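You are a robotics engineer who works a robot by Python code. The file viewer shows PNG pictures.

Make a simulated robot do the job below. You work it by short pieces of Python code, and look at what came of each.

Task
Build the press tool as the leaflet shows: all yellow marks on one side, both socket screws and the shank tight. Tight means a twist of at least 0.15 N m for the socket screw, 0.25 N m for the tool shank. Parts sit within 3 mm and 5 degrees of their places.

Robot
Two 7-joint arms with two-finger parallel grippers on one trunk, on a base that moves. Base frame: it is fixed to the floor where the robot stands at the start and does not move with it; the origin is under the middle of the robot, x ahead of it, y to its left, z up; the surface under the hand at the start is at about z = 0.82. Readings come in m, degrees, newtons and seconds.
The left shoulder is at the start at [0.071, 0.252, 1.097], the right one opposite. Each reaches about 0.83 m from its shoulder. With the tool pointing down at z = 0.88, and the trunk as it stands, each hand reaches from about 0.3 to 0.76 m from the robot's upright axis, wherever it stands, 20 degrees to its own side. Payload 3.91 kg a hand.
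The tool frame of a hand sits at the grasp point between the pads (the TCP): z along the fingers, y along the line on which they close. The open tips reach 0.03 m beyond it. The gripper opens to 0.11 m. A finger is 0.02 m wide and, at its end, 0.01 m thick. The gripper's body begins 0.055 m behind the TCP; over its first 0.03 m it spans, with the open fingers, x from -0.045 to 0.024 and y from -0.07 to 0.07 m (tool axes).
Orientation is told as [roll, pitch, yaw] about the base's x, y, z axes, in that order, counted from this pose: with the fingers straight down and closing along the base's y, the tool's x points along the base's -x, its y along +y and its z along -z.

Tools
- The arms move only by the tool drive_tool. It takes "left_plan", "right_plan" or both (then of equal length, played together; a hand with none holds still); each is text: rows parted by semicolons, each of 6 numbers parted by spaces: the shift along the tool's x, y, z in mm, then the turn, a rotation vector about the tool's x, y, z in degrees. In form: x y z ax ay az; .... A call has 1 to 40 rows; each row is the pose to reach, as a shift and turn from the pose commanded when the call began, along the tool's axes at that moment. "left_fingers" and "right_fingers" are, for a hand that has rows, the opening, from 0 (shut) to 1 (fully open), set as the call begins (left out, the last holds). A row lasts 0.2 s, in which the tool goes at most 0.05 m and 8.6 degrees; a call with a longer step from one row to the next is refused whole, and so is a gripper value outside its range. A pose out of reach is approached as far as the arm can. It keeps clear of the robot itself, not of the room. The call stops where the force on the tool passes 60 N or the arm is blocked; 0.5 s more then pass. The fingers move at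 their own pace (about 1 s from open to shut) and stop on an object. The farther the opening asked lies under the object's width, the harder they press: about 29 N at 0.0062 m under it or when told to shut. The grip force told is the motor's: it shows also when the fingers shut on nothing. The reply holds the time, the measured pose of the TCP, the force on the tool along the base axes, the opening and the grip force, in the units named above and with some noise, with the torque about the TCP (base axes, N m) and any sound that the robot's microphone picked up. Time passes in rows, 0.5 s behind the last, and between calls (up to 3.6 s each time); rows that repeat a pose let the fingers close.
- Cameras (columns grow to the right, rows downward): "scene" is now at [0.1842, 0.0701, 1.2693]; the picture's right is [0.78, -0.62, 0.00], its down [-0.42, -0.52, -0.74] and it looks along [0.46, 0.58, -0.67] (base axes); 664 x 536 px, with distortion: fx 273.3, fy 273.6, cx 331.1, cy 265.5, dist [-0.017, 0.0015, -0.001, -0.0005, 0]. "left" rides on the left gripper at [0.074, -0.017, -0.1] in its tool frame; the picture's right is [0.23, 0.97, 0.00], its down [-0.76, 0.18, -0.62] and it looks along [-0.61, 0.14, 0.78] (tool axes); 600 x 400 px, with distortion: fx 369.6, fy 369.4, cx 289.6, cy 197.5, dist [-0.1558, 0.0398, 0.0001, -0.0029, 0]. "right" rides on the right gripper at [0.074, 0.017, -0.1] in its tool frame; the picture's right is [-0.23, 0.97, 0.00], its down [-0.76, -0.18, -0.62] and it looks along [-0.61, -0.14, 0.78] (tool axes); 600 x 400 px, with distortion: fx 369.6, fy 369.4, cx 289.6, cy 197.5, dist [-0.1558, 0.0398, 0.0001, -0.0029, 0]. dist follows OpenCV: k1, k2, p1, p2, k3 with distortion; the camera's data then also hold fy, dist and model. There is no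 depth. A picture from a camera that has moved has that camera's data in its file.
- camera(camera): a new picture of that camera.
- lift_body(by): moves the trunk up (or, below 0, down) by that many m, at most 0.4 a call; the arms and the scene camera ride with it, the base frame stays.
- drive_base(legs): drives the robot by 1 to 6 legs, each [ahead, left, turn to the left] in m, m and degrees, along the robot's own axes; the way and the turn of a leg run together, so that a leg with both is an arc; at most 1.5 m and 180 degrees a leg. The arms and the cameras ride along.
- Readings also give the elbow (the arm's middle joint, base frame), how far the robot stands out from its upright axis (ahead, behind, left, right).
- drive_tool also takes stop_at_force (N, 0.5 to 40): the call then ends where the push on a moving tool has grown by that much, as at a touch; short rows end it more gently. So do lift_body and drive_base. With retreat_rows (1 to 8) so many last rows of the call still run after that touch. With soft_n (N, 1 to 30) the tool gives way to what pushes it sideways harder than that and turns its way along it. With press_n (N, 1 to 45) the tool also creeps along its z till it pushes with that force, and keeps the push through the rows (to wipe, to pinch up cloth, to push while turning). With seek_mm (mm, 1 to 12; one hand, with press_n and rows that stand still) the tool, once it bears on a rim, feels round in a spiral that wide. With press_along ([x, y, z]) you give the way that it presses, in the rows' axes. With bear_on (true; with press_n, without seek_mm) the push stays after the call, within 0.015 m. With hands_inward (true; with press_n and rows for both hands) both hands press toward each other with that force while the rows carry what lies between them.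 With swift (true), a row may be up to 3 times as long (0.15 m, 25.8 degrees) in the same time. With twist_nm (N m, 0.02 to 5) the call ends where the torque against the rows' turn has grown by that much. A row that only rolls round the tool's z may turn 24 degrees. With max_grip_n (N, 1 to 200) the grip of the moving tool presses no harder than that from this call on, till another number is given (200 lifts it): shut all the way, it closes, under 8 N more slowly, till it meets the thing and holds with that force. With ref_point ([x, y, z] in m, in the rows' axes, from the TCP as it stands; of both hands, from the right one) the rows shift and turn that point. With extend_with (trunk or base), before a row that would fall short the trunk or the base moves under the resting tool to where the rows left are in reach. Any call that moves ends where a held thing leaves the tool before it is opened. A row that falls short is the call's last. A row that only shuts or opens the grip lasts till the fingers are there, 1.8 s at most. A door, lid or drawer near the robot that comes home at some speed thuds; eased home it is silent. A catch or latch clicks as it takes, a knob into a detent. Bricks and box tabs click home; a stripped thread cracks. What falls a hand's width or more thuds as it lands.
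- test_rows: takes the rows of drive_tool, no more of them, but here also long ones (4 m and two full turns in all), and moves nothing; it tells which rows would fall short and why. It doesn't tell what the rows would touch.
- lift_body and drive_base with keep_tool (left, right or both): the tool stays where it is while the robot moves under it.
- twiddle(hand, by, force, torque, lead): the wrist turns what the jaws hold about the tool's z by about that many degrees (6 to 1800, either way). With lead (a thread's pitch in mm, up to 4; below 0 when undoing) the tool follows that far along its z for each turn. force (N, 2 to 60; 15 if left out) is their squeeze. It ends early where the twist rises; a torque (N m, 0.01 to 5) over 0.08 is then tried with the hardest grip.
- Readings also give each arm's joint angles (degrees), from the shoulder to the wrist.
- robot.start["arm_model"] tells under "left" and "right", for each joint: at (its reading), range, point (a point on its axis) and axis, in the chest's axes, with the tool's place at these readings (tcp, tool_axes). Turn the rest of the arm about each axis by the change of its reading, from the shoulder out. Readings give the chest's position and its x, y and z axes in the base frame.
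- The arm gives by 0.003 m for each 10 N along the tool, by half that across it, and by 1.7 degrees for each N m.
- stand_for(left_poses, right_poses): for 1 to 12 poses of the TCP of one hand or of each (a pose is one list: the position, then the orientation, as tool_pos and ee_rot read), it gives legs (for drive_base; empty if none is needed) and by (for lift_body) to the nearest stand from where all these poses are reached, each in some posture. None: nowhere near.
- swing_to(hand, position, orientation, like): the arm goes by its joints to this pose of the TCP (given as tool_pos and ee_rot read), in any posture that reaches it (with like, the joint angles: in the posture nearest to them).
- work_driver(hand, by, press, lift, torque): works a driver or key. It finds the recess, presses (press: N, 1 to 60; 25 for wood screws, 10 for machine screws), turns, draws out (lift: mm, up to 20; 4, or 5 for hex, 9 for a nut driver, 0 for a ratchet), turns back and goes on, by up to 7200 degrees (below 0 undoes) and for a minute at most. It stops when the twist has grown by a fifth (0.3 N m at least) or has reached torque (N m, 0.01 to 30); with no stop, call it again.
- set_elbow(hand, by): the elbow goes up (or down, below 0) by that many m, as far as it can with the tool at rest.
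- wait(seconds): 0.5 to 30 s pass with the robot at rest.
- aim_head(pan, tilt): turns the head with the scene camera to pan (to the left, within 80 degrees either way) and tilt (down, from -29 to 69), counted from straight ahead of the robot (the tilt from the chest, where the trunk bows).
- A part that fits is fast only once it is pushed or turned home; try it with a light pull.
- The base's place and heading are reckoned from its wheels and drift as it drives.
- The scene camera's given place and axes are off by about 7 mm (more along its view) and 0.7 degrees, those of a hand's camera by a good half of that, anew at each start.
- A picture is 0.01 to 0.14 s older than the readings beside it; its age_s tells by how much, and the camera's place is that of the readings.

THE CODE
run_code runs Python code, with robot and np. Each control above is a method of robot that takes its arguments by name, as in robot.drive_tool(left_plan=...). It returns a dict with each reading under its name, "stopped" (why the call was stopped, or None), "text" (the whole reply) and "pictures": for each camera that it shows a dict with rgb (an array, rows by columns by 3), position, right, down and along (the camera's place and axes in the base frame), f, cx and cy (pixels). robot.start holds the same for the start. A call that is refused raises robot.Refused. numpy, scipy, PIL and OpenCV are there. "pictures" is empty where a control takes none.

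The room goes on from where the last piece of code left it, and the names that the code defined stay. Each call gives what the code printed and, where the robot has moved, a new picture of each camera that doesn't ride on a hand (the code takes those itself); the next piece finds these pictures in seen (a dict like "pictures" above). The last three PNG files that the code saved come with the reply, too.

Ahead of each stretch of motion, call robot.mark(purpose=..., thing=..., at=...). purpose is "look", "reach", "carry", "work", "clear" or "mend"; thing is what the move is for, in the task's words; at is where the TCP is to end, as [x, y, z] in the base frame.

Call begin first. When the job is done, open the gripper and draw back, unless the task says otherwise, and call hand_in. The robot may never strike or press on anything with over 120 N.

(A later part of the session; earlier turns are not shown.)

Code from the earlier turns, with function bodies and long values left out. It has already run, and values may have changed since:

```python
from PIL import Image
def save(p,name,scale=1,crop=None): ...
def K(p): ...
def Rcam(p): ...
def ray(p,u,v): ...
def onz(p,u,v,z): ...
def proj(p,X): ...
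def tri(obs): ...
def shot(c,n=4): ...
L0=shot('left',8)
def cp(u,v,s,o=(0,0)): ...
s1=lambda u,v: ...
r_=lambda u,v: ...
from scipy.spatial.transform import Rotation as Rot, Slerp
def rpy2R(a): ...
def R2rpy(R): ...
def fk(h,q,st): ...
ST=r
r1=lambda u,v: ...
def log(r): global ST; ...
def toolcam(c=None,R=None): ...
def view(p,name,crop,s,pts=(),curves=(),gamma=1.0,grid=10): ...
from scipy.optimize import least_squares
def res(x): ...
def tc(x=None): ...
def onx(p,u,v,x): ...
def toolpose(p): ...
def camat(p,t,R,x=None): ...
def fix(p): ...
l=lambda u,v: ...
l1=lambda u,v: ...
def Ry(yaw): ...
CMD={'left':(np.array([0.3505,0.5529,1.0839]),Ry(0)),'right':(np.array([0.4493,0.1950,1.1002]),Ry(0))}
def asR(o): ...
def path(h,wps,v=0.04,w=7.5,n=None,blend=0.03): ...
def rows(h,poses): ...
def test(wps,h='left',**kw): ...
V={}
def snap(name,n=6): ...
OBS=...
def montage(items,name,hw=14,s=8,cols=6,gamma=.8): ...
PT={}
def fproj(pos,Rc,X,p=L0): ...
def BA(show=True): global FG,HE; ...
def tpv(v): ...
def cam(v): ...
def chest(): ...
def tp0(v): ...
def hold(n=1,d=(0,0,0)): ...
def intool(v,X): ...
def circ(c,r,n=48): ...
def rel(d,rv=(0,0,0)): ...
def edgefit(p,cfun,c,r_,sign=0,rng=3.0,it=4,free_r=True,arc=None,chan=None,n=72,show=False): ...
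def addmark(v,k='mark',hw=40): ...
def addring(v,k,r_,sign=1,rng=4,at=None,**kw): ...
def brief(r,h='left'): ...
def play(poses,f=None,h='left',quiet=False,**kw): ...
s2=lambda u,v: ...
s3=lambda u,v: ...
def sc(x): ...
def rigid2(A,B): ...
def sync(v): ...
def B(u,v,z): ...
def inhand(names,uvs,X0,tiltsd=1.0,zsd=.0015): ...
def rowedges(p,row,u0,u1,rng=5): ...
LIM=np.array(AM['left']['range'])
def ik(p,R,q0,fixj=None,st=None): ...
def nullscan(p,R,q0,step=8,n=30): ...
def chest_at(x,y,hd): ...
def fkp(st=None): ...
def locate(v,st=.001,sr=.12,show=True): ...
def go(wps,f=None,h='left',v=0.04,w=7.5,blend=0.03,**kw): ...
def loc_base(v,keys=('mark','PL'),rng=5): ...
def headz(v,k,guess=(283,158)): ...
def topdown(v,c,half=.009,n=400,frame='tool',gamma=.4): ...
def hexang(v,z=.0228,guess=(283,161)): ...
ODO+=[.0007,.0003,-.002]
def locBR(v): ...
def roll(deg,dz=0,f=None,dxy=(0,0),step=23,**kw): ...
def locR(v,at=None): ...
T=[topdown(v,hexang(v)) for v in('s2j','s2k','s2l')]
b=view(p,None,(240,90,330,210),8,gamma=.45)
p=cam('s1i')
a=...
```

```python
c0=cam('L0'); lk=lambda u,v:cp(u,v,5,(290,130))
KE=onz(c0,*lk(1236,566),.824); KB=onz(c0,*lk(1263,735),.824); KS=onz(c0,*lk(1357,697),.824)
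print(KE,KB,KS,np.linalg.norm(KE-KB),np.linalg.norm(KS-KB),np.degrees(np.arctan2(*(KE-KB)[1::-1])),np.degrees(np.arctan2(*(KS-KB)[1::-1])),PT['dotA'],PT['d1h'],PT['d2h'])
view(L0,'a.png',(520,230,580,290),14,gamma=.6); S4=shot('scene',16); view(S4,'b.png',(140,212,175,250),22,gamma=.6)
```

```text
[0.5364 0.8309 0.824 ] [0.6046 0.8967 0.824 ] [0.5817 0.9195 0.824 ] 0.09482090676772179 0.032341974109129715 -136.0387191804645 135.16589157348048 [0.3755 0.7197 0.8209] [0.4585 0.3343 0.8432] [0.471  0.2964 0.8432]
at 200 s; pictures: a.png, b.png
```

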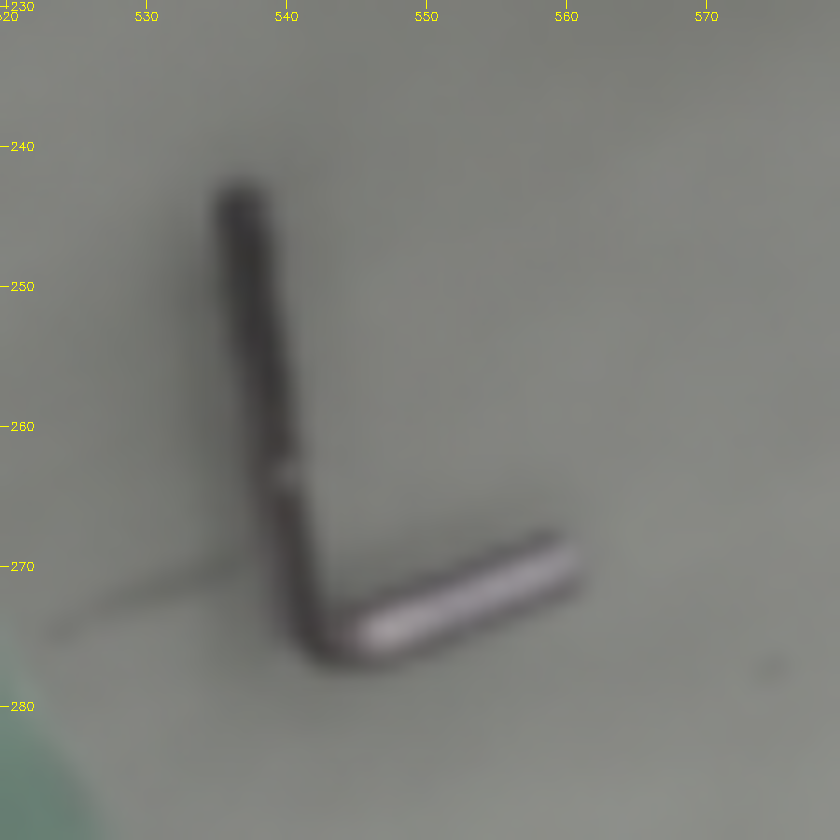

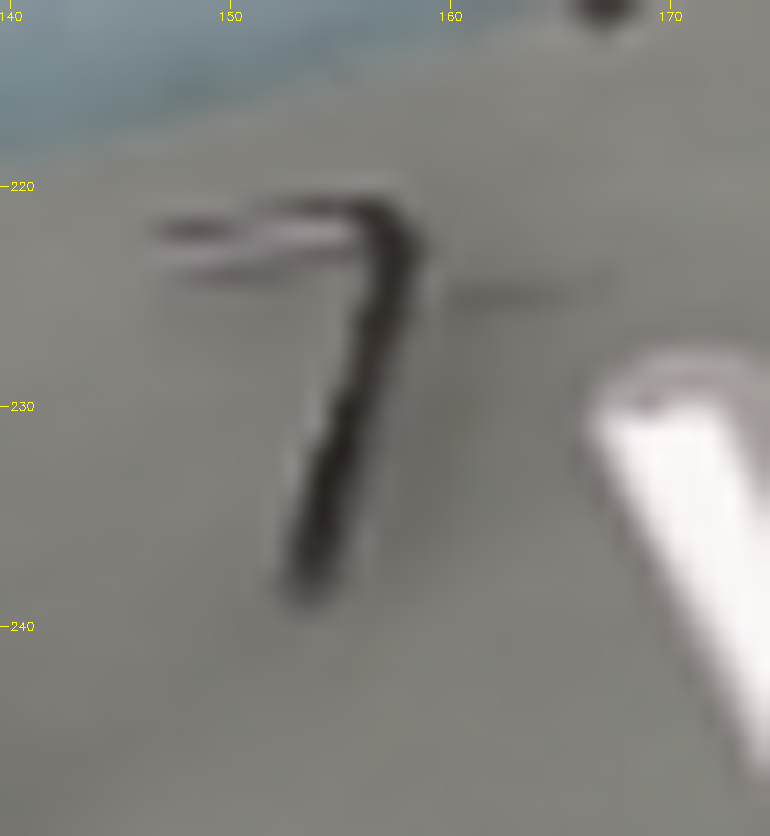

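```python
def Rtilt(az,tilt):
    """tool z leans by tilt (deg) from straight down toward azimuth az; camera (+x) on the az side / on top"""
    a=np.radians(az); t=np.radians(tilt); f=np.array([np.cos(a),np.sin(a),0]); z=f*np.sin(t)+np.array([0,0,-np.cos(t)]); x=f*np.cos(t)+np.array([0,0,np.sin(t)])
    return np.c_[x,np.cross(z,x),z]
print(R2rpy(Rtilt(44,0)))
def report(st,name,tip,R,q0s):
    p_=np.array(tip)-R@[0,0,.027]
    for q0 in q0s:
        q,e=ik(p_,R,np.array(q0,float),(0,q0[0]),st); m=np.minimum(q-LIM[:,0],LIM[:,1]-q); P_=fk('left',q,st)[2]
        print('  ',name,q.round(0),'margin %.0f j%d err %.1f'%(m.min(),m.argmin()+1,e),'elbow',P_[3].round(2),'wrist',P_[5].round(2))
for b in [(-0.095,0.48,-26),(-0.10,0.50,-35)]:
    st=chest_at(*b); print(b)
    report(st,'pick',[.587,.879,.824],Rtilt(44,-15),[[j,60,80,50,80,-100,-150] for j in(-55,-40)])
    for az in(-30,-10,10):
        report(st,'rack%d'%az,[.4585,.3343,.895],Rtilt(az,75),[[j,130,60,120,y,-50,w] for j,y,w in((-55,170,-100),(-40,170,-100))])
    report(st,'racktop',[.4585,.3343,.90],Ry(-90),[[j,140,70,90,90,-80,0] for j in(-55,)])
    for az in(0,20):
        report(st,'big%d'%az,[.5166,.5583,.911],Rtilt(az,75),[[j,90,60,120,y,-50,w] for j,y,w in((-55,170,-100),(-40,170,-100))])
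    report(st,'screw',[.537,.546,.975],Ry(-90),[[j,110,70,90,90,-80,0] for j in(-45,)])
```

```text
[   0.    0. -136.]
(-0.095, 0.48, -26)
   pick [ -55.  107.   67.   51.  114.  -87. -135.] margin 11 j1 err 0.0 elbow [0.33 0.9  1.1 ] wrist [0.63 0.92 1.03]
   pick [ -40.  111.   39.   51.  127.  -82. -139.] margin 26 j1 err 0.0 elbow [0.33 0.89 1.12] wrist [0.63 0.92 1.03]
   rack-30 [-55. 151.  54. 127.  -1. -89. -60.] margin -4 j2 err 0.0 elbow [0.41 0.67 1.11] wrist [0.28 0.44 0.95]
   rack-30 [-40. 165.  37. 127.   7. -88. -40.] margin -18 j2 err 0.0 elbow [0.39 0.6  1.19] wrist [0.28 0.44 0.95]
   rack-10 [ -55.  165.   57.  118.   18. -107.  -51.] margin -18 j2 err 0.0 elbow [0.4  0.59 1.11] wrist [0.25 0.37 0.95]
   rack-10 [-40. 178.  41. 118.  33. -98. -32.] margin -31 j2 err 0.0 elbow [0.36 0.53 1.19] wrist [0.25 0.37 0.95]
   rack10 [ -55.  176.   59.  104.   38. -117.  -42.] margin -29 j2 err 0.0 elbow [0.38 0.53 1.11] wrist [0.25 0.3  0.95]
   rack10 [ -40.  188.   42.  104.   58. -101.  -27.] margin -41 j2 err 0.0 elbow [0.33 0.48 1.19] wrist [0.25 0.3  0.95]
   racktop [-55. 155.  86.  85.  95. -88.  -4.] margin -8 j2 err 0.0 elbow [0.41 0.64 1.12] wrist [0.46 0.33 1.12]
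   big0 [ -55.  122.   54.  138.   -1. -102.  -62.] margin 6 j4 err 0.0 elbow [0.38 0.83 1.1 ] wrist [0.31 0.56 0.97]
   big0 [ -40.  132.   35.  138.    6. -101.  -48.] margin 6 j4 err 0.0 elbow [0.39 0.79 1.16] wrist [0.31 0.56 0.97]
   big20 [ -55.  137.   57.  128.   20. -120.  -49.] margin -5 j6 err 0.0 elbow [0.4  0.75 1.11] wrist [0.32 0.49 0.97]
   big20 [ -40.  148.   39.  128.   35. -112.  -32.] margin -1 j2 err 0.0 elbow [0.4  0.7  1.18] wrist [0.32 0.49 0.97]
   screw [-45. 126.  85.  93.  99. -96. -25.] margin 19 j6 err 0.0 elbow [0.38 0.81 1.15] wrist [0.54 0.55 1.19]
(-0.1, 0.5, -35)
   pick [ -55.   92.   71.   59.  109.  -88. -132.] margin 11 j1 err 0.0 elbow [0.32 0.92 1.09] wrist [0.63 0.92 1.03]
   pick [ -40.   92.   55.   59.  110.  -88. -132.] margin 26 j1 err 0.0 elbow [0.32 0.92 1.09] wrist [0.63 0.92 1.03]
   rack-30 [-55. 143.  53. 131.  -2. -94. -60.] margin 4 j2 err 0.0 elbow [0.44 0.65 1.11] wrist [0.28 0.44 0.95]
   rack-30 [-40. 157.  35. 131.   7. -93. -40.] margin -10 j2 err 0.0 elbow [0.42 0.59 1.18] wrist [0.28 0.44 0.95]
   rack-10 [ -55.  157.   56.  122.   19. -112.  -49.] margin -10 j2 err 0.0 elbow [0.42 0.57 1.11] wrist [0.25 0.37 0.95]
   rack-10 [ -40.  170.   39.  122.   35. -102.  -29.] margin -23 j2 err 0.0 elbow [0.39 0.51 1.19] wrist [0.25 0.37 0.95]
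   rack10 [ -55.  167.   58.  108.   39. -121.  -39.] margin -20 j2 err 0.0 elbow [0.4  0.52 1.11] wrist [0.25 0.3  0.95]
   rack10 [ -40.  180.   40.  108.   59. -104.  -24.] margin -33 j2 err 0.0 elbow [0.35 0.46 1.19] wrist [0.25 0.3  0.95]
   racktop [-55. 144.  86.  92.  94. -89.   1.] margin 3 j2 err 0.0 elbow [0.43 0.64 1.12] wrist [0.46 0.33 1.12]
   big0 [ -55.  112.   52.  142.   -3. -105.  -62.] margin 2 j4 err 0.0 elbow [0.4  0.83 1.09] wrist [0.31 0.56 0.97]
   big0 [ -40.  119.   34.  142.    2. -106.  -51.] margin 2 j4 err 0.0 elbow [0.41 0.8  1.14] wrist [0.31 0.56 0.97]
   big20 [ -55.  127.   56.  133.   20. -124.  -47.] margin -9 j6 err 0.0 elbow [0.43 0.74 1.1 ] wrist [0.32 0.49 0.97]
   big20 [ -40.  137.   37.  133.   33. -117.  -31.] margin -2 j6 err 0.0 elbow [0.43 0.7  1.16] wrist [0.32 0.49 0.97]
   screw [-45. 114.  87.  99.  98. -99. -22.] margin 16 j6 err 0.0 elbow [0.4  0.82 1.14] wrist [0.54 0.55 1.19]
at 200 s; pictures: none, as the robot has not moved
```

```python
for b in [(-0.098,0.465,-40)]:
    st=chest_at(*b); print(b)
    report(st,'pick',[.587,.879,.824],Rtilt(44,-15),[[j,60,80,50,80,-100,-150] for j in(-55,-40,-25)])
    report(st,'pickhi',[.587,.879,.90],Rtilt(44,-15),[[j,60,80,50,80,-100,-150] for j in(-40,)])
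    for az in(-40,-55,-70):
        report(st,'rack%d'%az,[.4585,.3343,.895],Rtilt(az,75),[[j,130,60,120,0,-90,-60] for j in(-55,-40)])
    report(st,'racktop',[.4585,.3343,.90],Ry(30),[[j,140,70,90,90,-80,120] for j in(-55,-40)])
    report(st,'screw',[.537,.546,.975],Ry(0),[[j,110,70,90,90,-80,60] for j in(-45,)])
    report(st,'spr1',[.34,.524,.85],Rtilt(160,12),[[j,80,70,140,90,-100,60] for j in(-55,-45,)])
```

```text
(-0.098, 0.465, -40)
   pick [ -55.   84.   72.   54.  107.  -90. -140.] margin 11 j1 err 0.0 elbow [0.33 0.87 1.09] wrist [0.63 0.92 1.03]
   pick [ -40.   83.   61.   54.  103.  -92. -139.] margin 23 j6 err 0.0 elbow [0.33 0.87 1.08] wrist [0.63 0.92 1.03]
   pick [ -25.   82.   51.   54.   99.  -95. -139.] margin 20 j6 err 0.0 elbow [0.32 0.87 1.07] wrist [0.63 0.92 1.03]
   pickhi [ -40.   82.   78.   56.   94. -106. -136.] margin 9 j6 err 0.0 elbow [0.32 0.88 1.09] wrist [0.63 0.92 1.11]
   rack-40 [-55. 120.  48. 141. -17. -81. -66.] margin 3 j4 err 0.0 elbow [0.44 0.7  1.09] wrist [0.3  0.47 0.95]
   rack-40 [-40. 132.  29. 141. -15. -85. -52.] margin 3 j4 err 0.0 elbow [0.45 0.65 1.15] wrist [0.3  0.47 0.95]
   rack-55 [-55. 107.  49. 138. -26. -53. -71.] margin 6 j4 err 0.0 elbow [0.41 0.77 1.09] wrist [0.34 0.51 0.95]
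   rack-55 [-40. 114.  31. 138. -29. -57. -61.] margin 6 j4 err 0.0 elbow [0.42 0.75 1.13] wrist [0.34 0.51 0.95]
   rack-70 [-55. 100.  53. 132. -38. -26. -65.] margin 11 j1 err 0.0 elbow [0.39 0.81 1.09] wrist [0.39 0.53 0.95]
   rack-70 [-40. 103.  36. 132. -43. -29. -58.] margin 12 j4 err 0.0 elbow [0.4  0.8  1.11] wrist [0.39 0.53 0.95]
   racktop [-55. 130.  87. 104.  93. -90. 124.] margin 11 j1 err 0.0 elbow [0.45 0.64 1.12] wrist [0.46 0.33 1.12]
   racktop [-40. 132.  67. 104. 101. -79. 123.] margin 15 j2 err 0.0 elbow [0.44 0.64 1.17] wrist [0.46 0.33 1.12]
   screw [ -45.  100.   89.  106.   96. -103.   66.] margin 12 j6 err 0.0 elbow [0.39 0.81 1.12] wrist [0.54 0.55 1.19]
   spr1 [-55.  98.  77. 138.  96. -87.  75.] margin 6 j4 err 0.0 elbow [0.38 0.82 1.1 ] wrist [0.38 0.51 1.06]
   spr1 [-45.  98.  66. 138.  96. -85.  75.] margin 6 j4 err 0.0 elbow [0.38 0.81 1.11] wrist [0.38 0.51 1.06]
at 200 s; pictures: none, as the robot has not moved
```

```python
robot.mark(purpose='clear',thing='second socket screw',at=[0.48,0.57,1.0])
r=play(hold(1),f=0.155,quiet=True)
c=CMD['left'][0]
r=go([([c[0],c[1],0.93],-180),([0.50,0.57,1.0],-150)],blend=.012)
robot.mark(purpose='reach',thing='hex key',at=[0.592,0.884,0.85])
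dx,dy=-0.098-ST['robot x, y, heading'][0],0.465-ST['robot x, y, heading'][1]; a=np.radians(-33)
leg=[dx*np.cos(a)+dy*np.sin(a),-dx*np.sin(a)+dy*np.cos(a),-14]; print(leg)
r=log(robot.drive_base(legs=[[float(x) for x in leg]])); brief(r); print(r['robot x, y, heading'],r['chest position'])
p=snap('y0'); p=cam('y0')
view(p,'a.png',(0,0,600,340),2.5,grid=50,pts=proj(p,[PT[k] for k in('hFL','hBR','rSm','rBig','rmark','mark','PL','PR','dotA','spr1')]),gamma=.7)
```

```text
t 202.6 stop: None | pos [0.5008, 0.5672, 0.9993] fk [0.5002 0.5689 0.9995] rot [0.3, -0.1, -149.9] F [0.0, 0.1, 0.2] T [-0.04, 0.01, 0.0] w 0.0164 gf 0.1 q [-43.2, 66.9, 96.4, 110.7, 91.8, -112.5, -126.2]
    {"left joints allow a turn about the tool's z of": [40.0, -300.0]}
[np.float64(-0.26950510067787214), np.float64(0.23157722407138842), -14]
t 205.3 stop: None | pos [0.4933, 0.7724, 0.9993] fk [0.4917 0.7745 0.9991] rot [0.3, -0.1, -164.4] F [0.3, -0.2, 0.1] T [0.0, 0.05, 0.0] w 0.0164 gf 0.1 q [-43.2, 67.0, 96.5, 110.6, 91.8, -112.6, -126.3]
[-0.1002, 0.4697, -40.5] [-0.0557, 0.436, 1.1057]
y0 cam->tool [0.493  0.7712 0.9975] [   0.16    0.06 -164.45] fk [0.4933 0.7714 0.9991] [   0.23   -0.07 -164.39] cmd [0.5  0.57 1.  ] [   0.    0. -150.] chest [-0.0557, 0.436, 1.1057]
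at 205 s; pictures: scene, a.png
```

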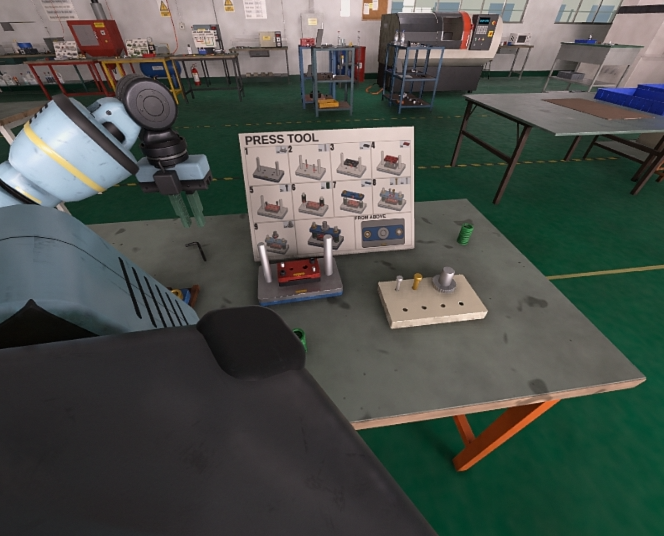

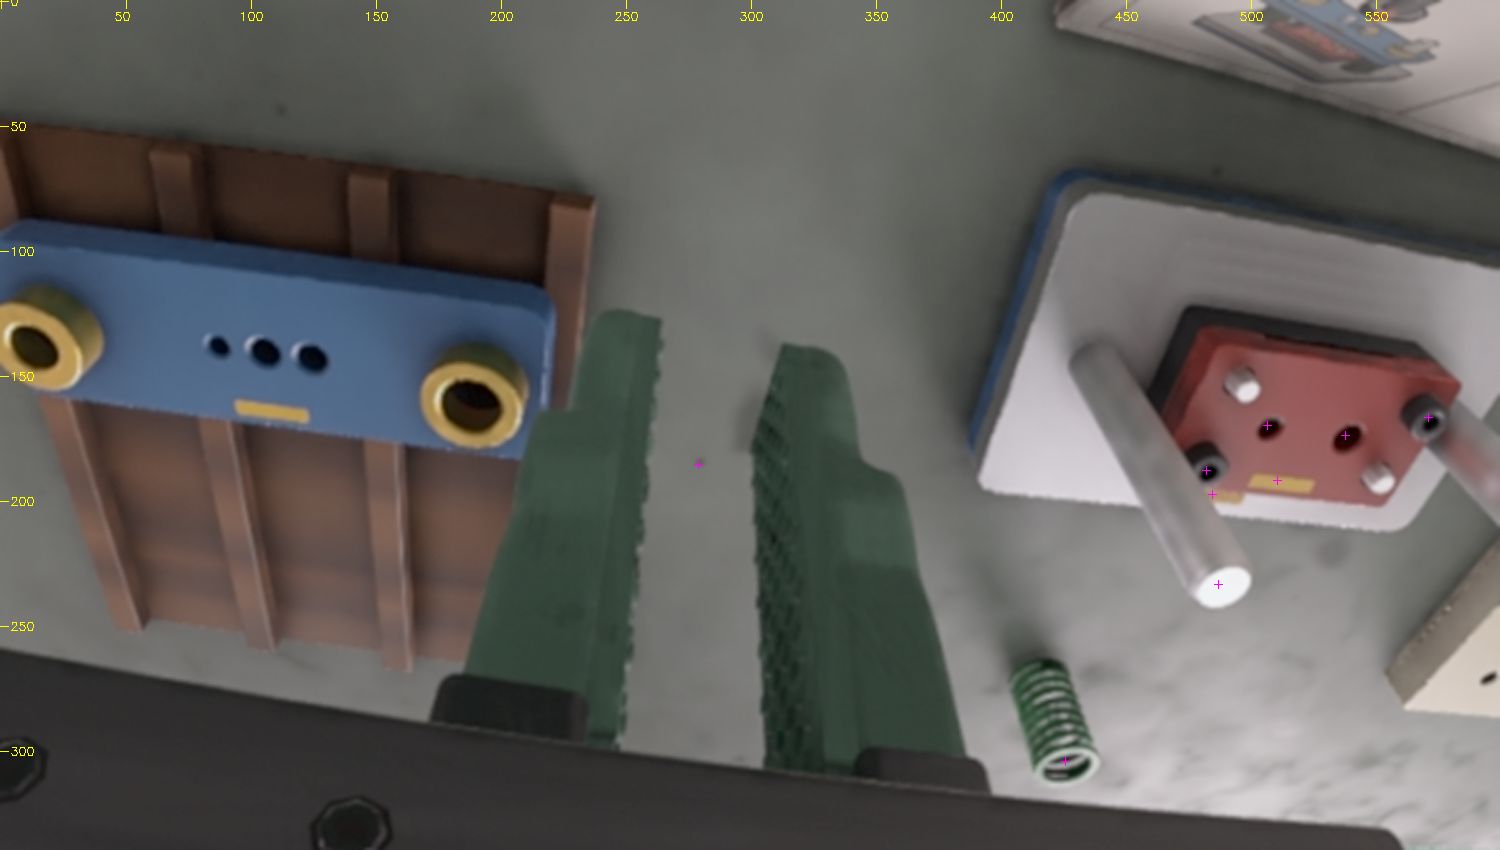

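```python
ODOS=[(59.0,ODO.copy()),(204.0,ODO.copy())]
def fkp(st=None):
    st=st or ST; t,R=fk('left',st['left_joint angles'],st)[:2]
    o_=[o for T,o in ODOS if st['clock']>T]
    if o_:
        O=o_[-1]; Rz=Rot.from_euler('z',O[2]).as_matrix(); o=np.array([0.49,0.42,0]); t=Rz@(t-o)+o+[O[0],O[1],0]; R=Rz@R
    return t,R
def reodo(v):
    ks=list(OBS[v]); X=np.array([PT[k] for k in ks]); uv=np.array([OBS[v][k] for k in ks]); O0=ODOS[-1][1].copy()
    def f(d):
        ODOS[-1][1][:]=O0+d[:3]; t,R=tp0(v)
        return np.r_[(proj(camat(V[v],t+[0,0,d[3]],Rot.from_rotvec(d[4:]).as_matrix()@R),X)-uv).ravel()/.5,d[2]/.005,d[3]/.0007,d[4:]/np.radians(.1)]
    s=least_squares(f,np.zeros(7),x_scale=1e-3); f(s.x); print('odo',s.x*1e3,np.abs(s.fun).max()); locate(v)
OBS['y0']={'PL':cp(1224,587,2.5),'rSm':cp(1270,428,2.5),'rBig':cp(1348,438,2.5),'bMid':cp(264,353,2.5),'bmark':cp(273,412,2.5),'bushR':cp(473,406,2.5),'hBR':cp(1432,422,2.5),'d1h':cp(1489,679,2.5)}
reodo('y0'); CMD['left']=(tpv('y0')[0],rpy2R([.1,0,R2rpy(tpv('y0')[1])[2]]))
kd=(KB-KE)/np.linalg.norm(KB-KE); Rk=Rtilt(44,-15)
def keypose(z,KB=KB,kd=kd,Rk=Rk):
    c=KB-kd*.018; c[2]=z; return (c-Rk@[.01,0,.03],Rk)
r=go([keypose(.885),keypose(.848)],f=.18,blend=.025)
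p=snap('y1',12); p=cam('y1')
view(p,'a.png',(0,0,600,340),2.5,grid=50,pts=proj(p,[KE,KB,KS]),gamma=.7)
```

```text
odo [ 1.236   1.3995  8.3349 -0.1983  1.0662  1.3824  1.0156] 2.0861354397863465
locate y0 [ 0.08 -0.02 -0.22] [0.06 0.12 0.06] {'PL': [-0.1, -0.3], 'rSm': [0.4, -0.0], 'rBig': [0.4, 0.1], 'bMid': [0.3, 1.0], 'bmark': [-0.2, 0.2], 'bushR': [-0.2, -0.9], 'hBR': [-0.3, -0.2], 'd1h': [-0.4, 0.3]}
t 207.4 stop: None | pos [0.5931, 0.878, 0.8799] fk [0.5907 0.884  0.8797] rot [-0.2, -15.4, -136.7] F [-0.5, 0.4, 0.3] T [0.0, -0.02, -0.01] w 0.0196 gf 0.2 q [-45.1, 81.8, 72.3, 57.4, 100.3, -97.5, -136.2]
    {"left joints allow a turn about the tool's z of": [30.0, -300.0]}
y1 cam->tool [0.5928 0.8767 0.8783] [  -0.29  -15.16 -136.56] fk [0.5946 0.8788 0.8797] [  -0.12  -15.28 -136.54] cmd [0.5903 0.8829 0.8796] [  -0.  -15. -136.] chest [-0.0562, 0.4383, 1.1065]
at 207 s; pictures: scene, a.png
```

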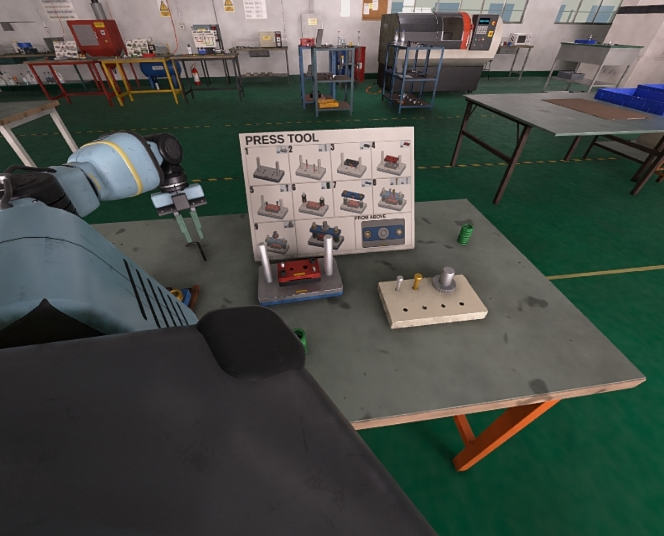

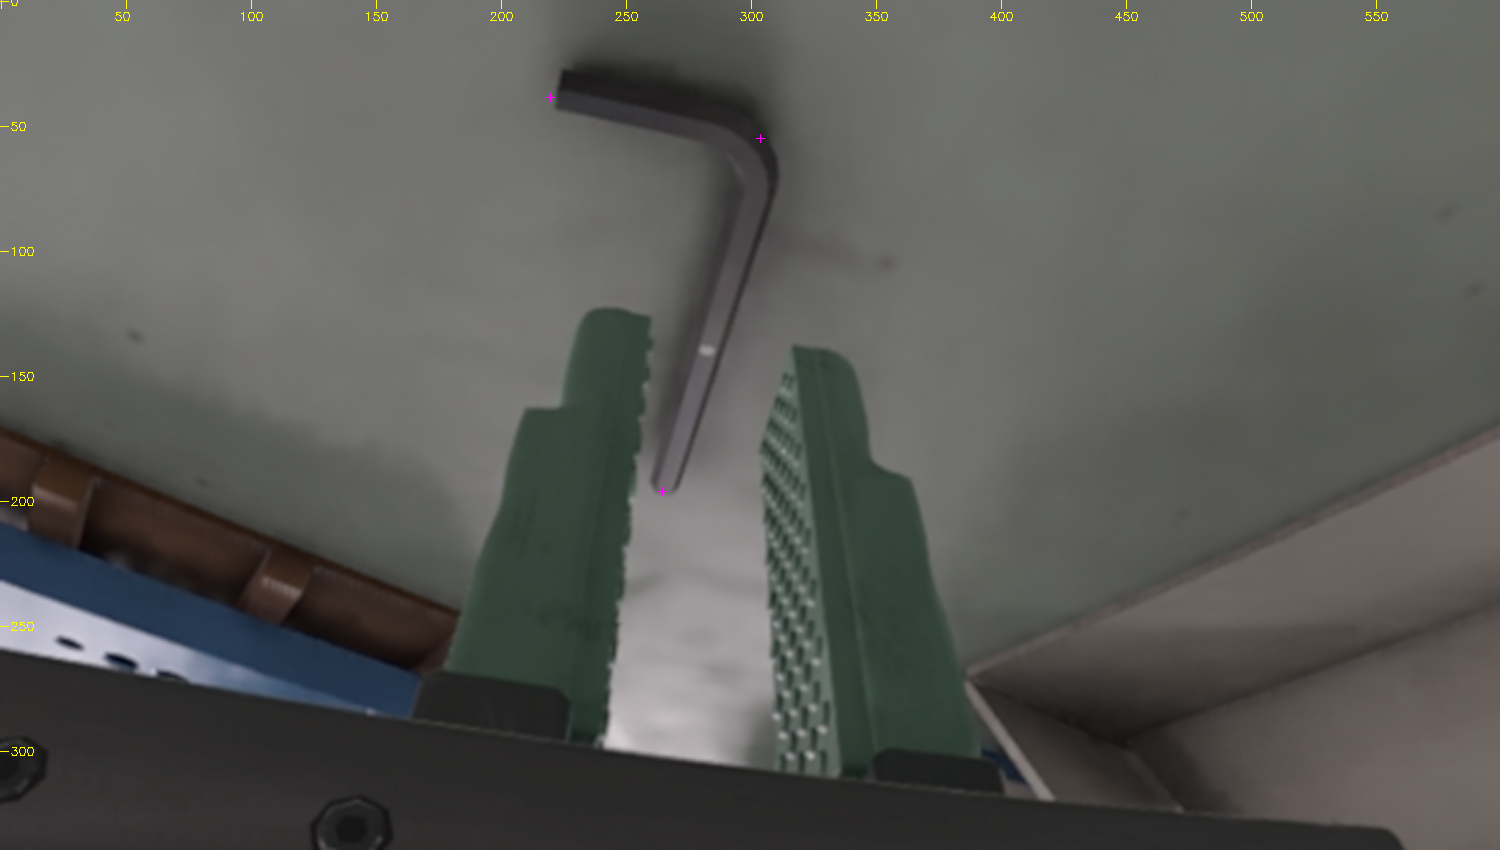

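```python
p=cam('y1')
im=topdown('y1',[.572,.875,.824],half=.06,n=1080,frame='world',gamma=.6); Image.fromarray(im).save('a.png')
view(p,'b.png',(210,15,340,205),6,gamma=.6)
M=[]
for row,a,b in((85,293,308),(110,286,300),(150,274,286),(185,263,274)):
    e=rowedges(p,row,a,b,3); A=onz(p,e[0],row,.824); Bq=onz(p,e[1],row,.824); M.append((A+Bq)/2); print(row,np.round(e,1),M[-1],abs(np.cross(A-Bq,kd)[2])*1e3)
d=M[0]-M[-1]; print(np.degrees(np.arctan2(d[1],d[0])))
```

```text
85 [294.9 307.3] [0.5961 0.8853 0.824 ] 4.944933732961673
110 [287.6 299.1] [0.586  0.8758 0.824 ] 4.894324665759431
150 [275.5 285.9] [0.5666 0.8577 0.824 ] 4.974067303960377
185 [261.3 274.4] [0.5443 0.8384 0.824 ] 7.056485878755485
42.15351574201492
at 207 s; pictures: a.png, b.png
```

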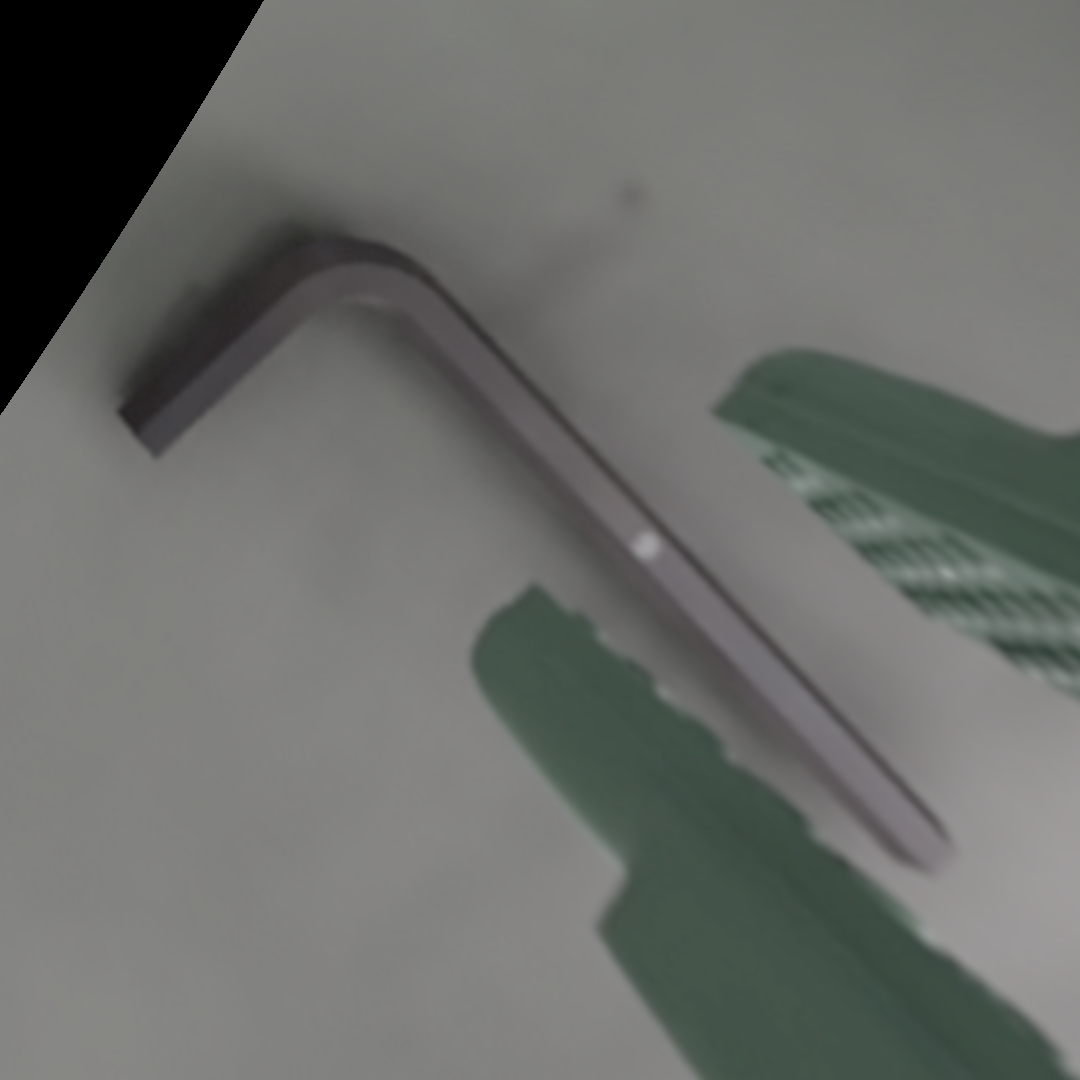

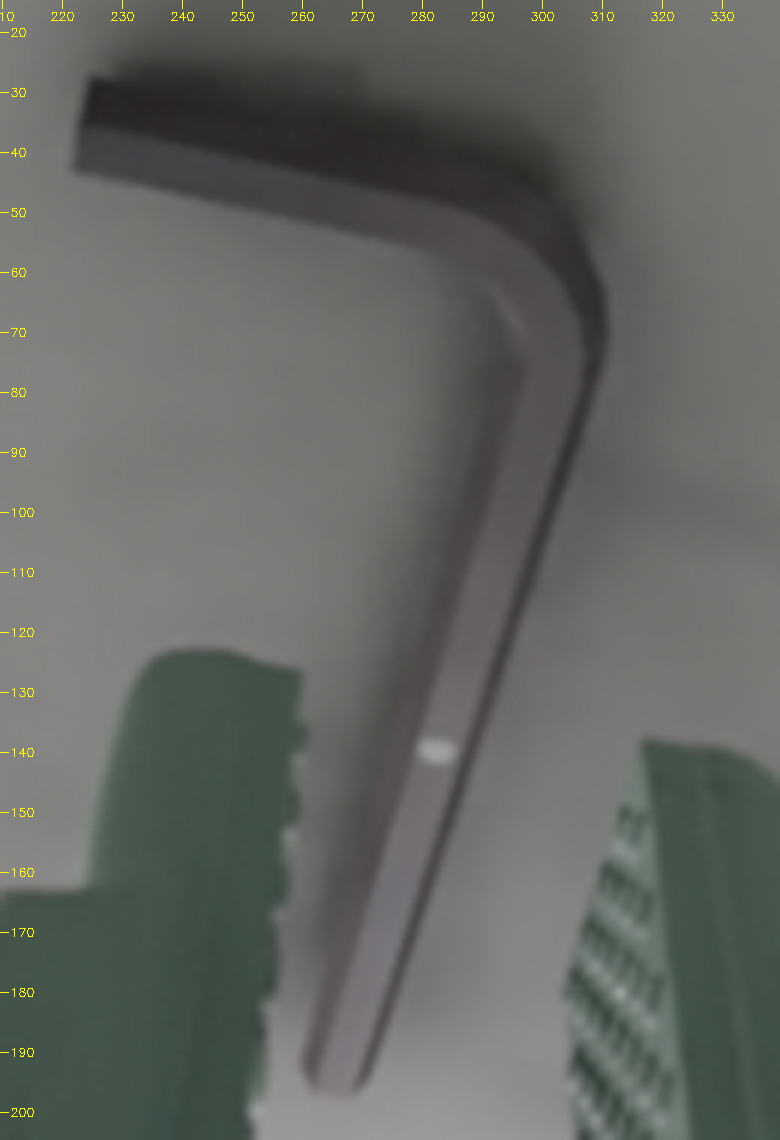

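```python
A=[onz(p,*q,.827) for q in((302,75),(282.2,139.7),(265.3,196.5),(222.5,39.5),(280,52))]
kd=(A[0]-A[2]); kd/=np.linalg.norm(kd); KBc=A[1]+kd*((A[4]-A[1])@kd); kaz=np.degrees(np.arctan2(kd[1],kd[0]))
print(A,kaz,'bend',KBc,'long',(KBc-A[2])@kd,'short',np.linalg.norm(A[3]-KBc),'dot',(KBc-A[1])@kd)
KEY0=dict(bend=KBc.copy(),kd=kd.copy())
t,R=tpv('y1'); CMD['left']=(t,R); Rk=Rtilt(kaz,-15); print(R2rpy(R),R2rpy(Rk))
kp=lambda z:keypose(z,KBc,kd,Rk)
r=play([kp(z) for z in(.843,.837,.831,.827,.8245,.8225,.821,.8195,.818,.8165,.815)],f=.15,stop_at_force=3)
p=snap('y2',8); p=cam('y2'); t,R=tpv('y2'); print('corner',t+R@[.01,0,.03],'bend in tool',intool('y2',KBc-[0,0,.003])*1e3)
view(p,'a.png',(180,30,380,230),5,pts=proj(p,A),gamma=.6)
```

```text
[array([0.6003, 0.8909, 0.827 ]), array([0.5731, 0.8655, 0.827 ]), array([0.5393, 0.8335, 0.827 ]), array([0.5839, 0.9197, 0.827 ]), array([0.5988, 0.9039, 0.827 ])] 43.25001702168713 bend [0.606  0.8964 0.827 ] long 0.0916194636697612 short 0.03209085894893001 dot 0.04504330620463522
[  -0.1249  -15.2778 -136.1728] [   0.    -15.   -136.75]
t 209.9 stop: stopped in row 10 (left hand): the force on the tool changed by as much as was asked; the commanded pose now lies on the row's line, as far along as the tool got | pos [0.5932, 0.8767, 0.8528] fk [0.59   0.8828 0.852 ] rot [0.1, -14.8, -137.1] F [-0.4, -0.7, 0.3] T [0.02, 0.03, 0.02] w 0.0167 gf 0.0 q [-45.7, 82.1, 66.8, 57.5, 103.4, -92.2, -137.5]
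    {"left joints allow a turn about the tool's z of": [30.0, -310.0]}
y2 cam->tool [0.5948 0.8773 0.851 ] [   0.11  -14.73 -137.19] fk [0.594  0.8776 0.852 ] [   0.04  -14.87 -137.14] cmd [0.59   0.8828 0.852 ] [   0.    -15.   -136.78] chest [-0.0562, 0.4383, 1.1065]
corner [0.5915 0.8842 0.8204] bend in tool [27.3404  1.0497 21.666 ]
at 210 s; pictures: scene, a.png
```

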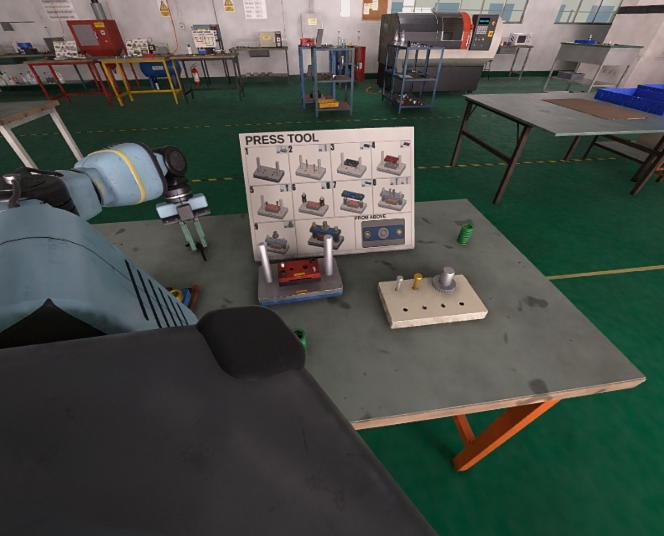

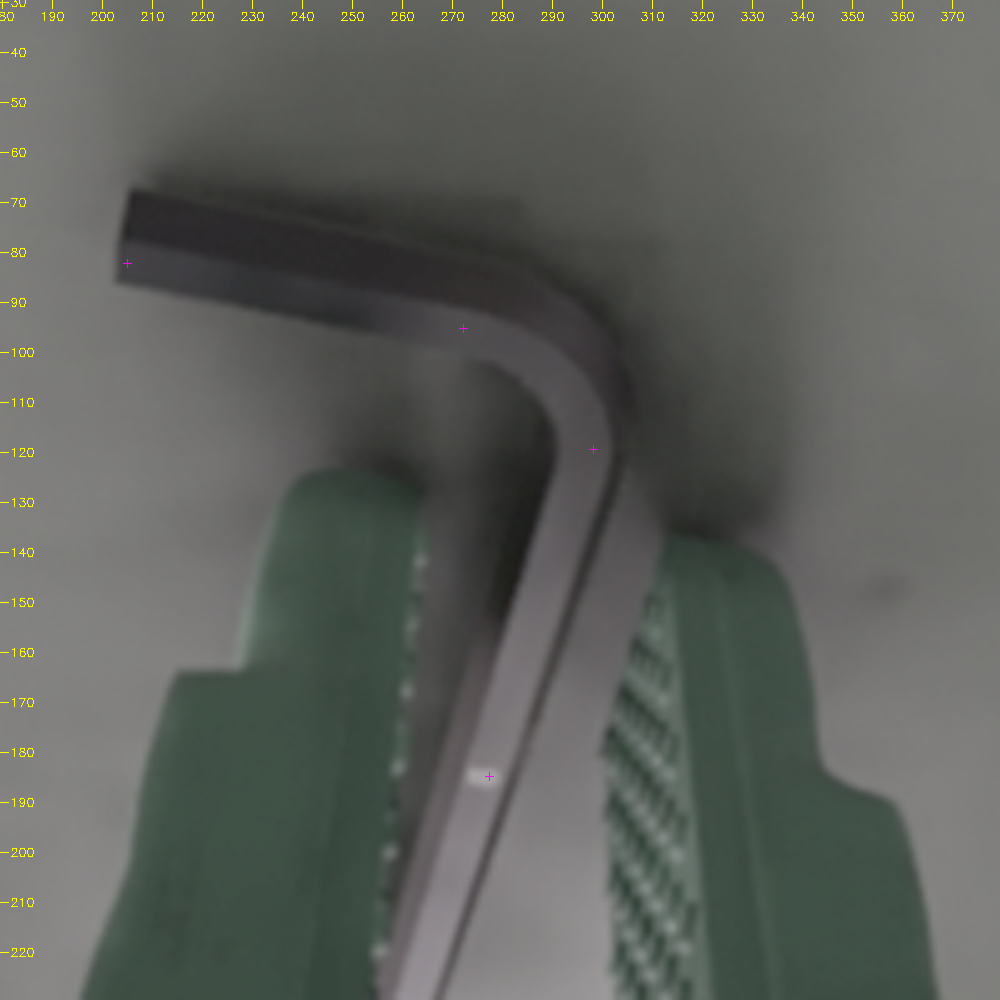

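```python
r=play([rel([0,.4,.3])],f=0); p=snap('y3',8)
robot.mark(purpose='carry',thing='hex key',at=[0.45,0.355,0.905])
c=CMD['left'][0]; KEY0['pose']=(c.copy(),CMD['left'][1].copy())
r=go([(c+[0,0,.04],CMD['left'][1]),(c+[-.06,-.03,.11],Rtilt(35,0))],blend=.02,v=.03)
p=snap('y4',8)
a=view(V['y3'],None,(180,50,360,270),4,gamma=.6); b=view(p,None,(180,50,360,270),4,gamma=.6); Image.fromarray(np.hstack([a,b])).save('a.png')
```

```text
t 210.4 stop: None | pos [0.5952, 0.8763, 0.8524] fk [0.5921 0.8826 0.8527] rot [0.1, -14.8, -137.1] F [-1.4, 0.1, -0.4] T [0.05, 0.02, 0.01] w 0.0061 gf 29.4 q [-45.6, 82.4, 66.7, 57.0, 103.6, -92.1, -137.7]
    {"left joints allow a turn about the tool's z of": [30.0, -310.0]}
y3 cam->tool [0.5944 0.8768 0.8502] [   0.19  -14.73 -137.24] fk [0.596  0.8774 0.8527] [   0.26  -14.8  -137.14] cmd [0.5902 0.8825 0.8517] [   0.    -15.   -136.78] chest [-0.0561, 0.4383, 1.1065]
t 212.2 stop: None | pos [0.5331, 0.8478, 0.9611] fk [0.5299 0.8537 0.9619] rot [0.2, 0.0, -145.2] F [0.7, 0.2, 0.0] T [0.02, 0.01, 0.03] w 0.0061 gf 28.6 q [-41.5, 66.0, 90.2, 95.3, 84.0, -107.4, -124.3]
    {"left joints allow a turn about the tool's z of": [40.0, -290.0]}
y4 cam->tool [0.5338 0.8483 0.9604] [   0.17    0.16 -145.27] fk [0.5337 0.8488 0.9619] [   0.2     0.04 -145.14] cmd [0.5302 0.8525 0.9617] [   0.    0. -145.] chest [-0.0561, 0.4383, 1.1061]
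at 212 s; pictures: scene, a.png
```

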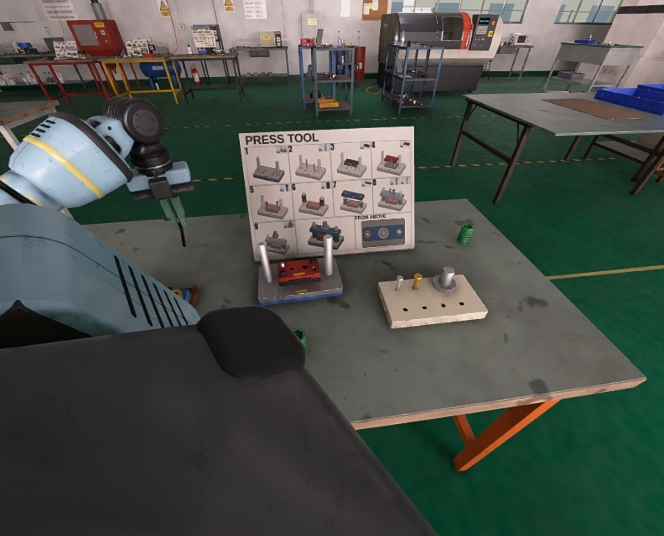

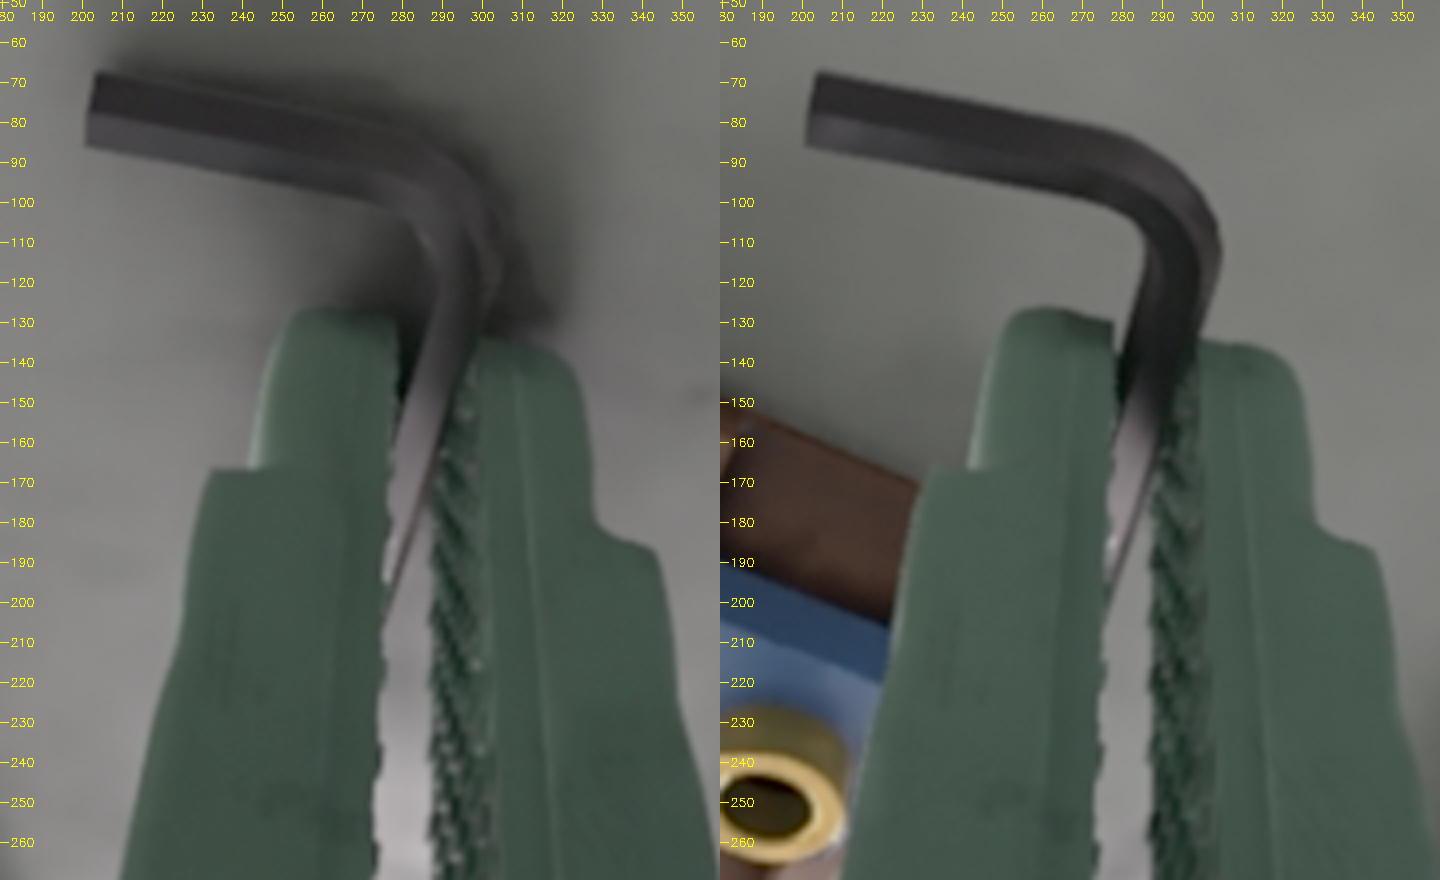

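```python
KT=np.array([-.0613,0.0,.0451]); Rs=Rtilt(-62,75.2); print(Rs@np.array([-np.cos(np.radians(14.8)),0,np.sin(np.radians(14.8))]))
def standpose(z,R=Rs,KT=KT): h=PT['d1h']; return (np.array([h[0],h[1],z])-R@KT,R)
w=[([0.44,0.68,1.02],Rtilt(-5,28)),([0.43,0.45,1.02],Rtilt(-48,62)),standpose(.90),standpose(.856)]
print(standpose(.856)[0]); test(w,blend=.05)
ps=path('left',w,blend=.05); q=np.array(ST['left_joint angles'],float)
for p_,R in ps[1::2]+ps[-1:]:
    q,e=ik(p_,R,q,None,ST); P_=fk('left',q,ST)[2]; print(q.round(0),'tip',(p_+R@KT).round(3),'wrist',P_[5].round(2),'elbow',P_[3].round(2))
```

```text
[ 0. -0. -1.]
[0.4454 0.359  0.9268]
left hand would fall short: row 8, 9, 10, 11, 12, 13, 14, 15, 16, 17, 18, 19, 20 (row 8: joint 4 at its end (1 is at the shoulder); short by 0.004 m and 1.0 degrees; another posture of the arm reaches the last pose; with extend_with the robot looks for a place from which the rows are in reach)
[ -41.   63.   91.  105.   83. -107. -124.] tip [0.466 0.797 0.921] wrist [0.5  0.82 1.16] elbow [0.23 0.93 1.06]
[ -39.   60.   93.  121.   82. -105. -124.] tip [0.442 0.757 0.931] wrist [0.45 0.77 1.17] elbow [0.22 0.93 1.05]
[ -37.   60.   95.  135.   82. -103. -125.] tip [0.421 0.716 0.942] wrist [0.39 0.72 1.18] elbow [0.22 0.93 1.04]
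[ -35.   62.   96.  145.   80.  -99. -124.] tip [0.411 0.668 0.949] wrist [0.35 0.68 1.18] elbow [0.23 0.93 1.04]
[ -34.   65.   91.  151.   75.  -88. -124.] tip [0.417 0.608 0.946] wrist [0.33 0.65 1.17] elbow [0.25 0.92 1.05]
[ -35.   70.   85.  155.   65.  -76. -122.] tip [0.426 0.542 0.944] wrist [0.32 0.62 1.15] elbow [0.27 0.91 1.06]
[ -37.   77.   77.  155.   50.  -63. -120.] tip [0.434 0.477 0.943] wrist [0.32 0.59 1.12] elbow [0.3  0.9  1.07]
[ -43.   86.   69.  151.   27.  -50. -110.] tip [0.445 0.408 0.93 ] wrist [0.33 0.56 1.08] elbow [0.34 0.87 1.09]
[-56.  97.  66. 142.  -8. -37. -88.] tip [0.458 0.34  0.894] wrist [0.36 0.53 1.01] elbow [0.38 0.83 1.09]
[-62. 100.  65. 138. -20. -39. -80.] tip [0.458 0.334 0.856] wrist [0.36 0.52 0.98] elbow [0.39 0.81 1.08]
[-62. 100.  65. 138. -20. -39. -80.] tip [0.458 0.334 0.856] wrist [0.36 0.52 0.98] elbow [0.39 0.81 1.08]
at 212 s; pictures: scene
```

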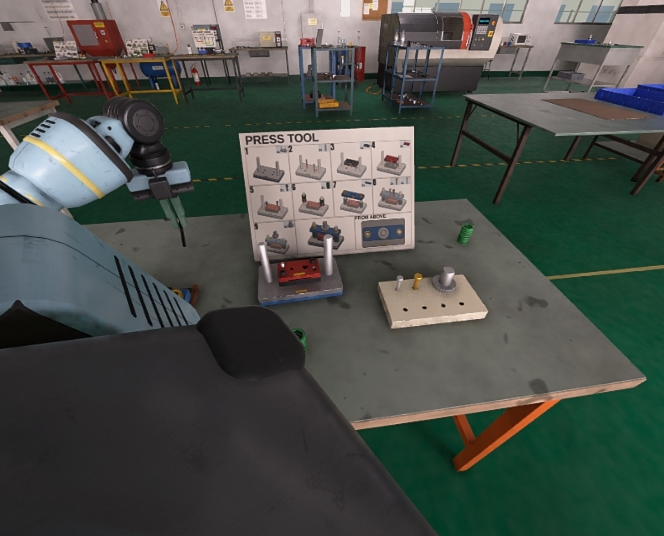

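```python
Rs=Rtilt(-68,75.2)
def standpose(z,R=Rs,KT=KT): h=PT['d1h']; return (np.array([h[0],h[1],z])-R@KT,R)
w=[([0.475,0.69,1.035],Rtilt(-20,8)),([0.47,0.46,1.04],Rtilt(-70,48)),standpose(.90),standpose(.856)]
test(w,blend=.05)
ps=path('left',w,blend=.05); q=np.array(ST['left_joint angles'],float)
for p_,R in ps[1::2]+ps[-1:]:
    q,e=ik(p_,R,q,None,ST); P_=fk('left',q,ST)[2]; print(q.round(0),'tip',(p_+R@KT).round(3),'wrist',P_[5].round(2),'elbow',P_[3].round(2))
```

```text
every row is in reach
[ -41.   65.   91.  100.   85. -109. -127.] tip [0.469 0.802 0.925] wrist [0.52 0.83 1.16] elbow [0.24 0.93 1.06]
[ -40.   66.   93.  109.   87. -110. -133.] tip [0.451 0.774 0.943] wrist [0.5  0.79 1.18] elbow [0.25 0.93 1.06]
[ -39.   68.   95.  116.   91. -111. -138.] tip [0.437 0.745 0.96 ] wrist [0.48 0.75 1.2 ] elbow [0.26 0.92 1.06]
[ -37.   72.   96.  121.   94. -111. -143.] tip [0.428 0.714 0.975] wrist [0.46 0.71 1.22] elbow [0.28 0.91 1.07]
[ -35.   74.   96.  126.   96. -104. -147.] tip [0.431 0.67  0.977] wrist [0.44 0.68 1.22] elbow [0.29 0.91 1.07]
[ -34.   75.   93.  130.   96.  -92. -152.] tip [0.441 0.616 0.971] wrist [0.42 0.66 1.21] elbow [0.3  0.9  1.07]
[ -34.   77.   89.  133.   95.  -78. -159.] tip [0.452 0.559 0.967] wrist [0.42 0.63 1.2 ] elbow [0.31 0.9  1.08]
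[ -35.   80.   85.  134.   93.  -64. -166.] tip [0.462 0.501 0.963] wrist [0.42 0.61 1.18] elbow [0.32 0.89 1.08]
[ -39.   83.   78.  137.   81.  -44. -163.] tip [0.465 0.434 0.946] wrist [0.41 0.58 1.13] elbow [0.33 0.88 1.09]
[ -48.   90.   68.  139.   27.  -25. -120.] tip [0.461 0.364 0.912] wrist [0.39 0.55 1.05] elbow [0.36 0.85 1.09]
[-65.  97.  71. 136. -18. -27. -83.] tip [0.458 0.334 0.866] wrist [0.38 0.53 0.99] elbow [0.38 0.82 1.08]
[-67.  97.  71. 136. -21. -28. -81.] tip [0.458 0.334 0.856] wrist [0.38 0.53 0.98] elbow [0.39 0.82 1.08]
at 212 s; pictures: scene
```

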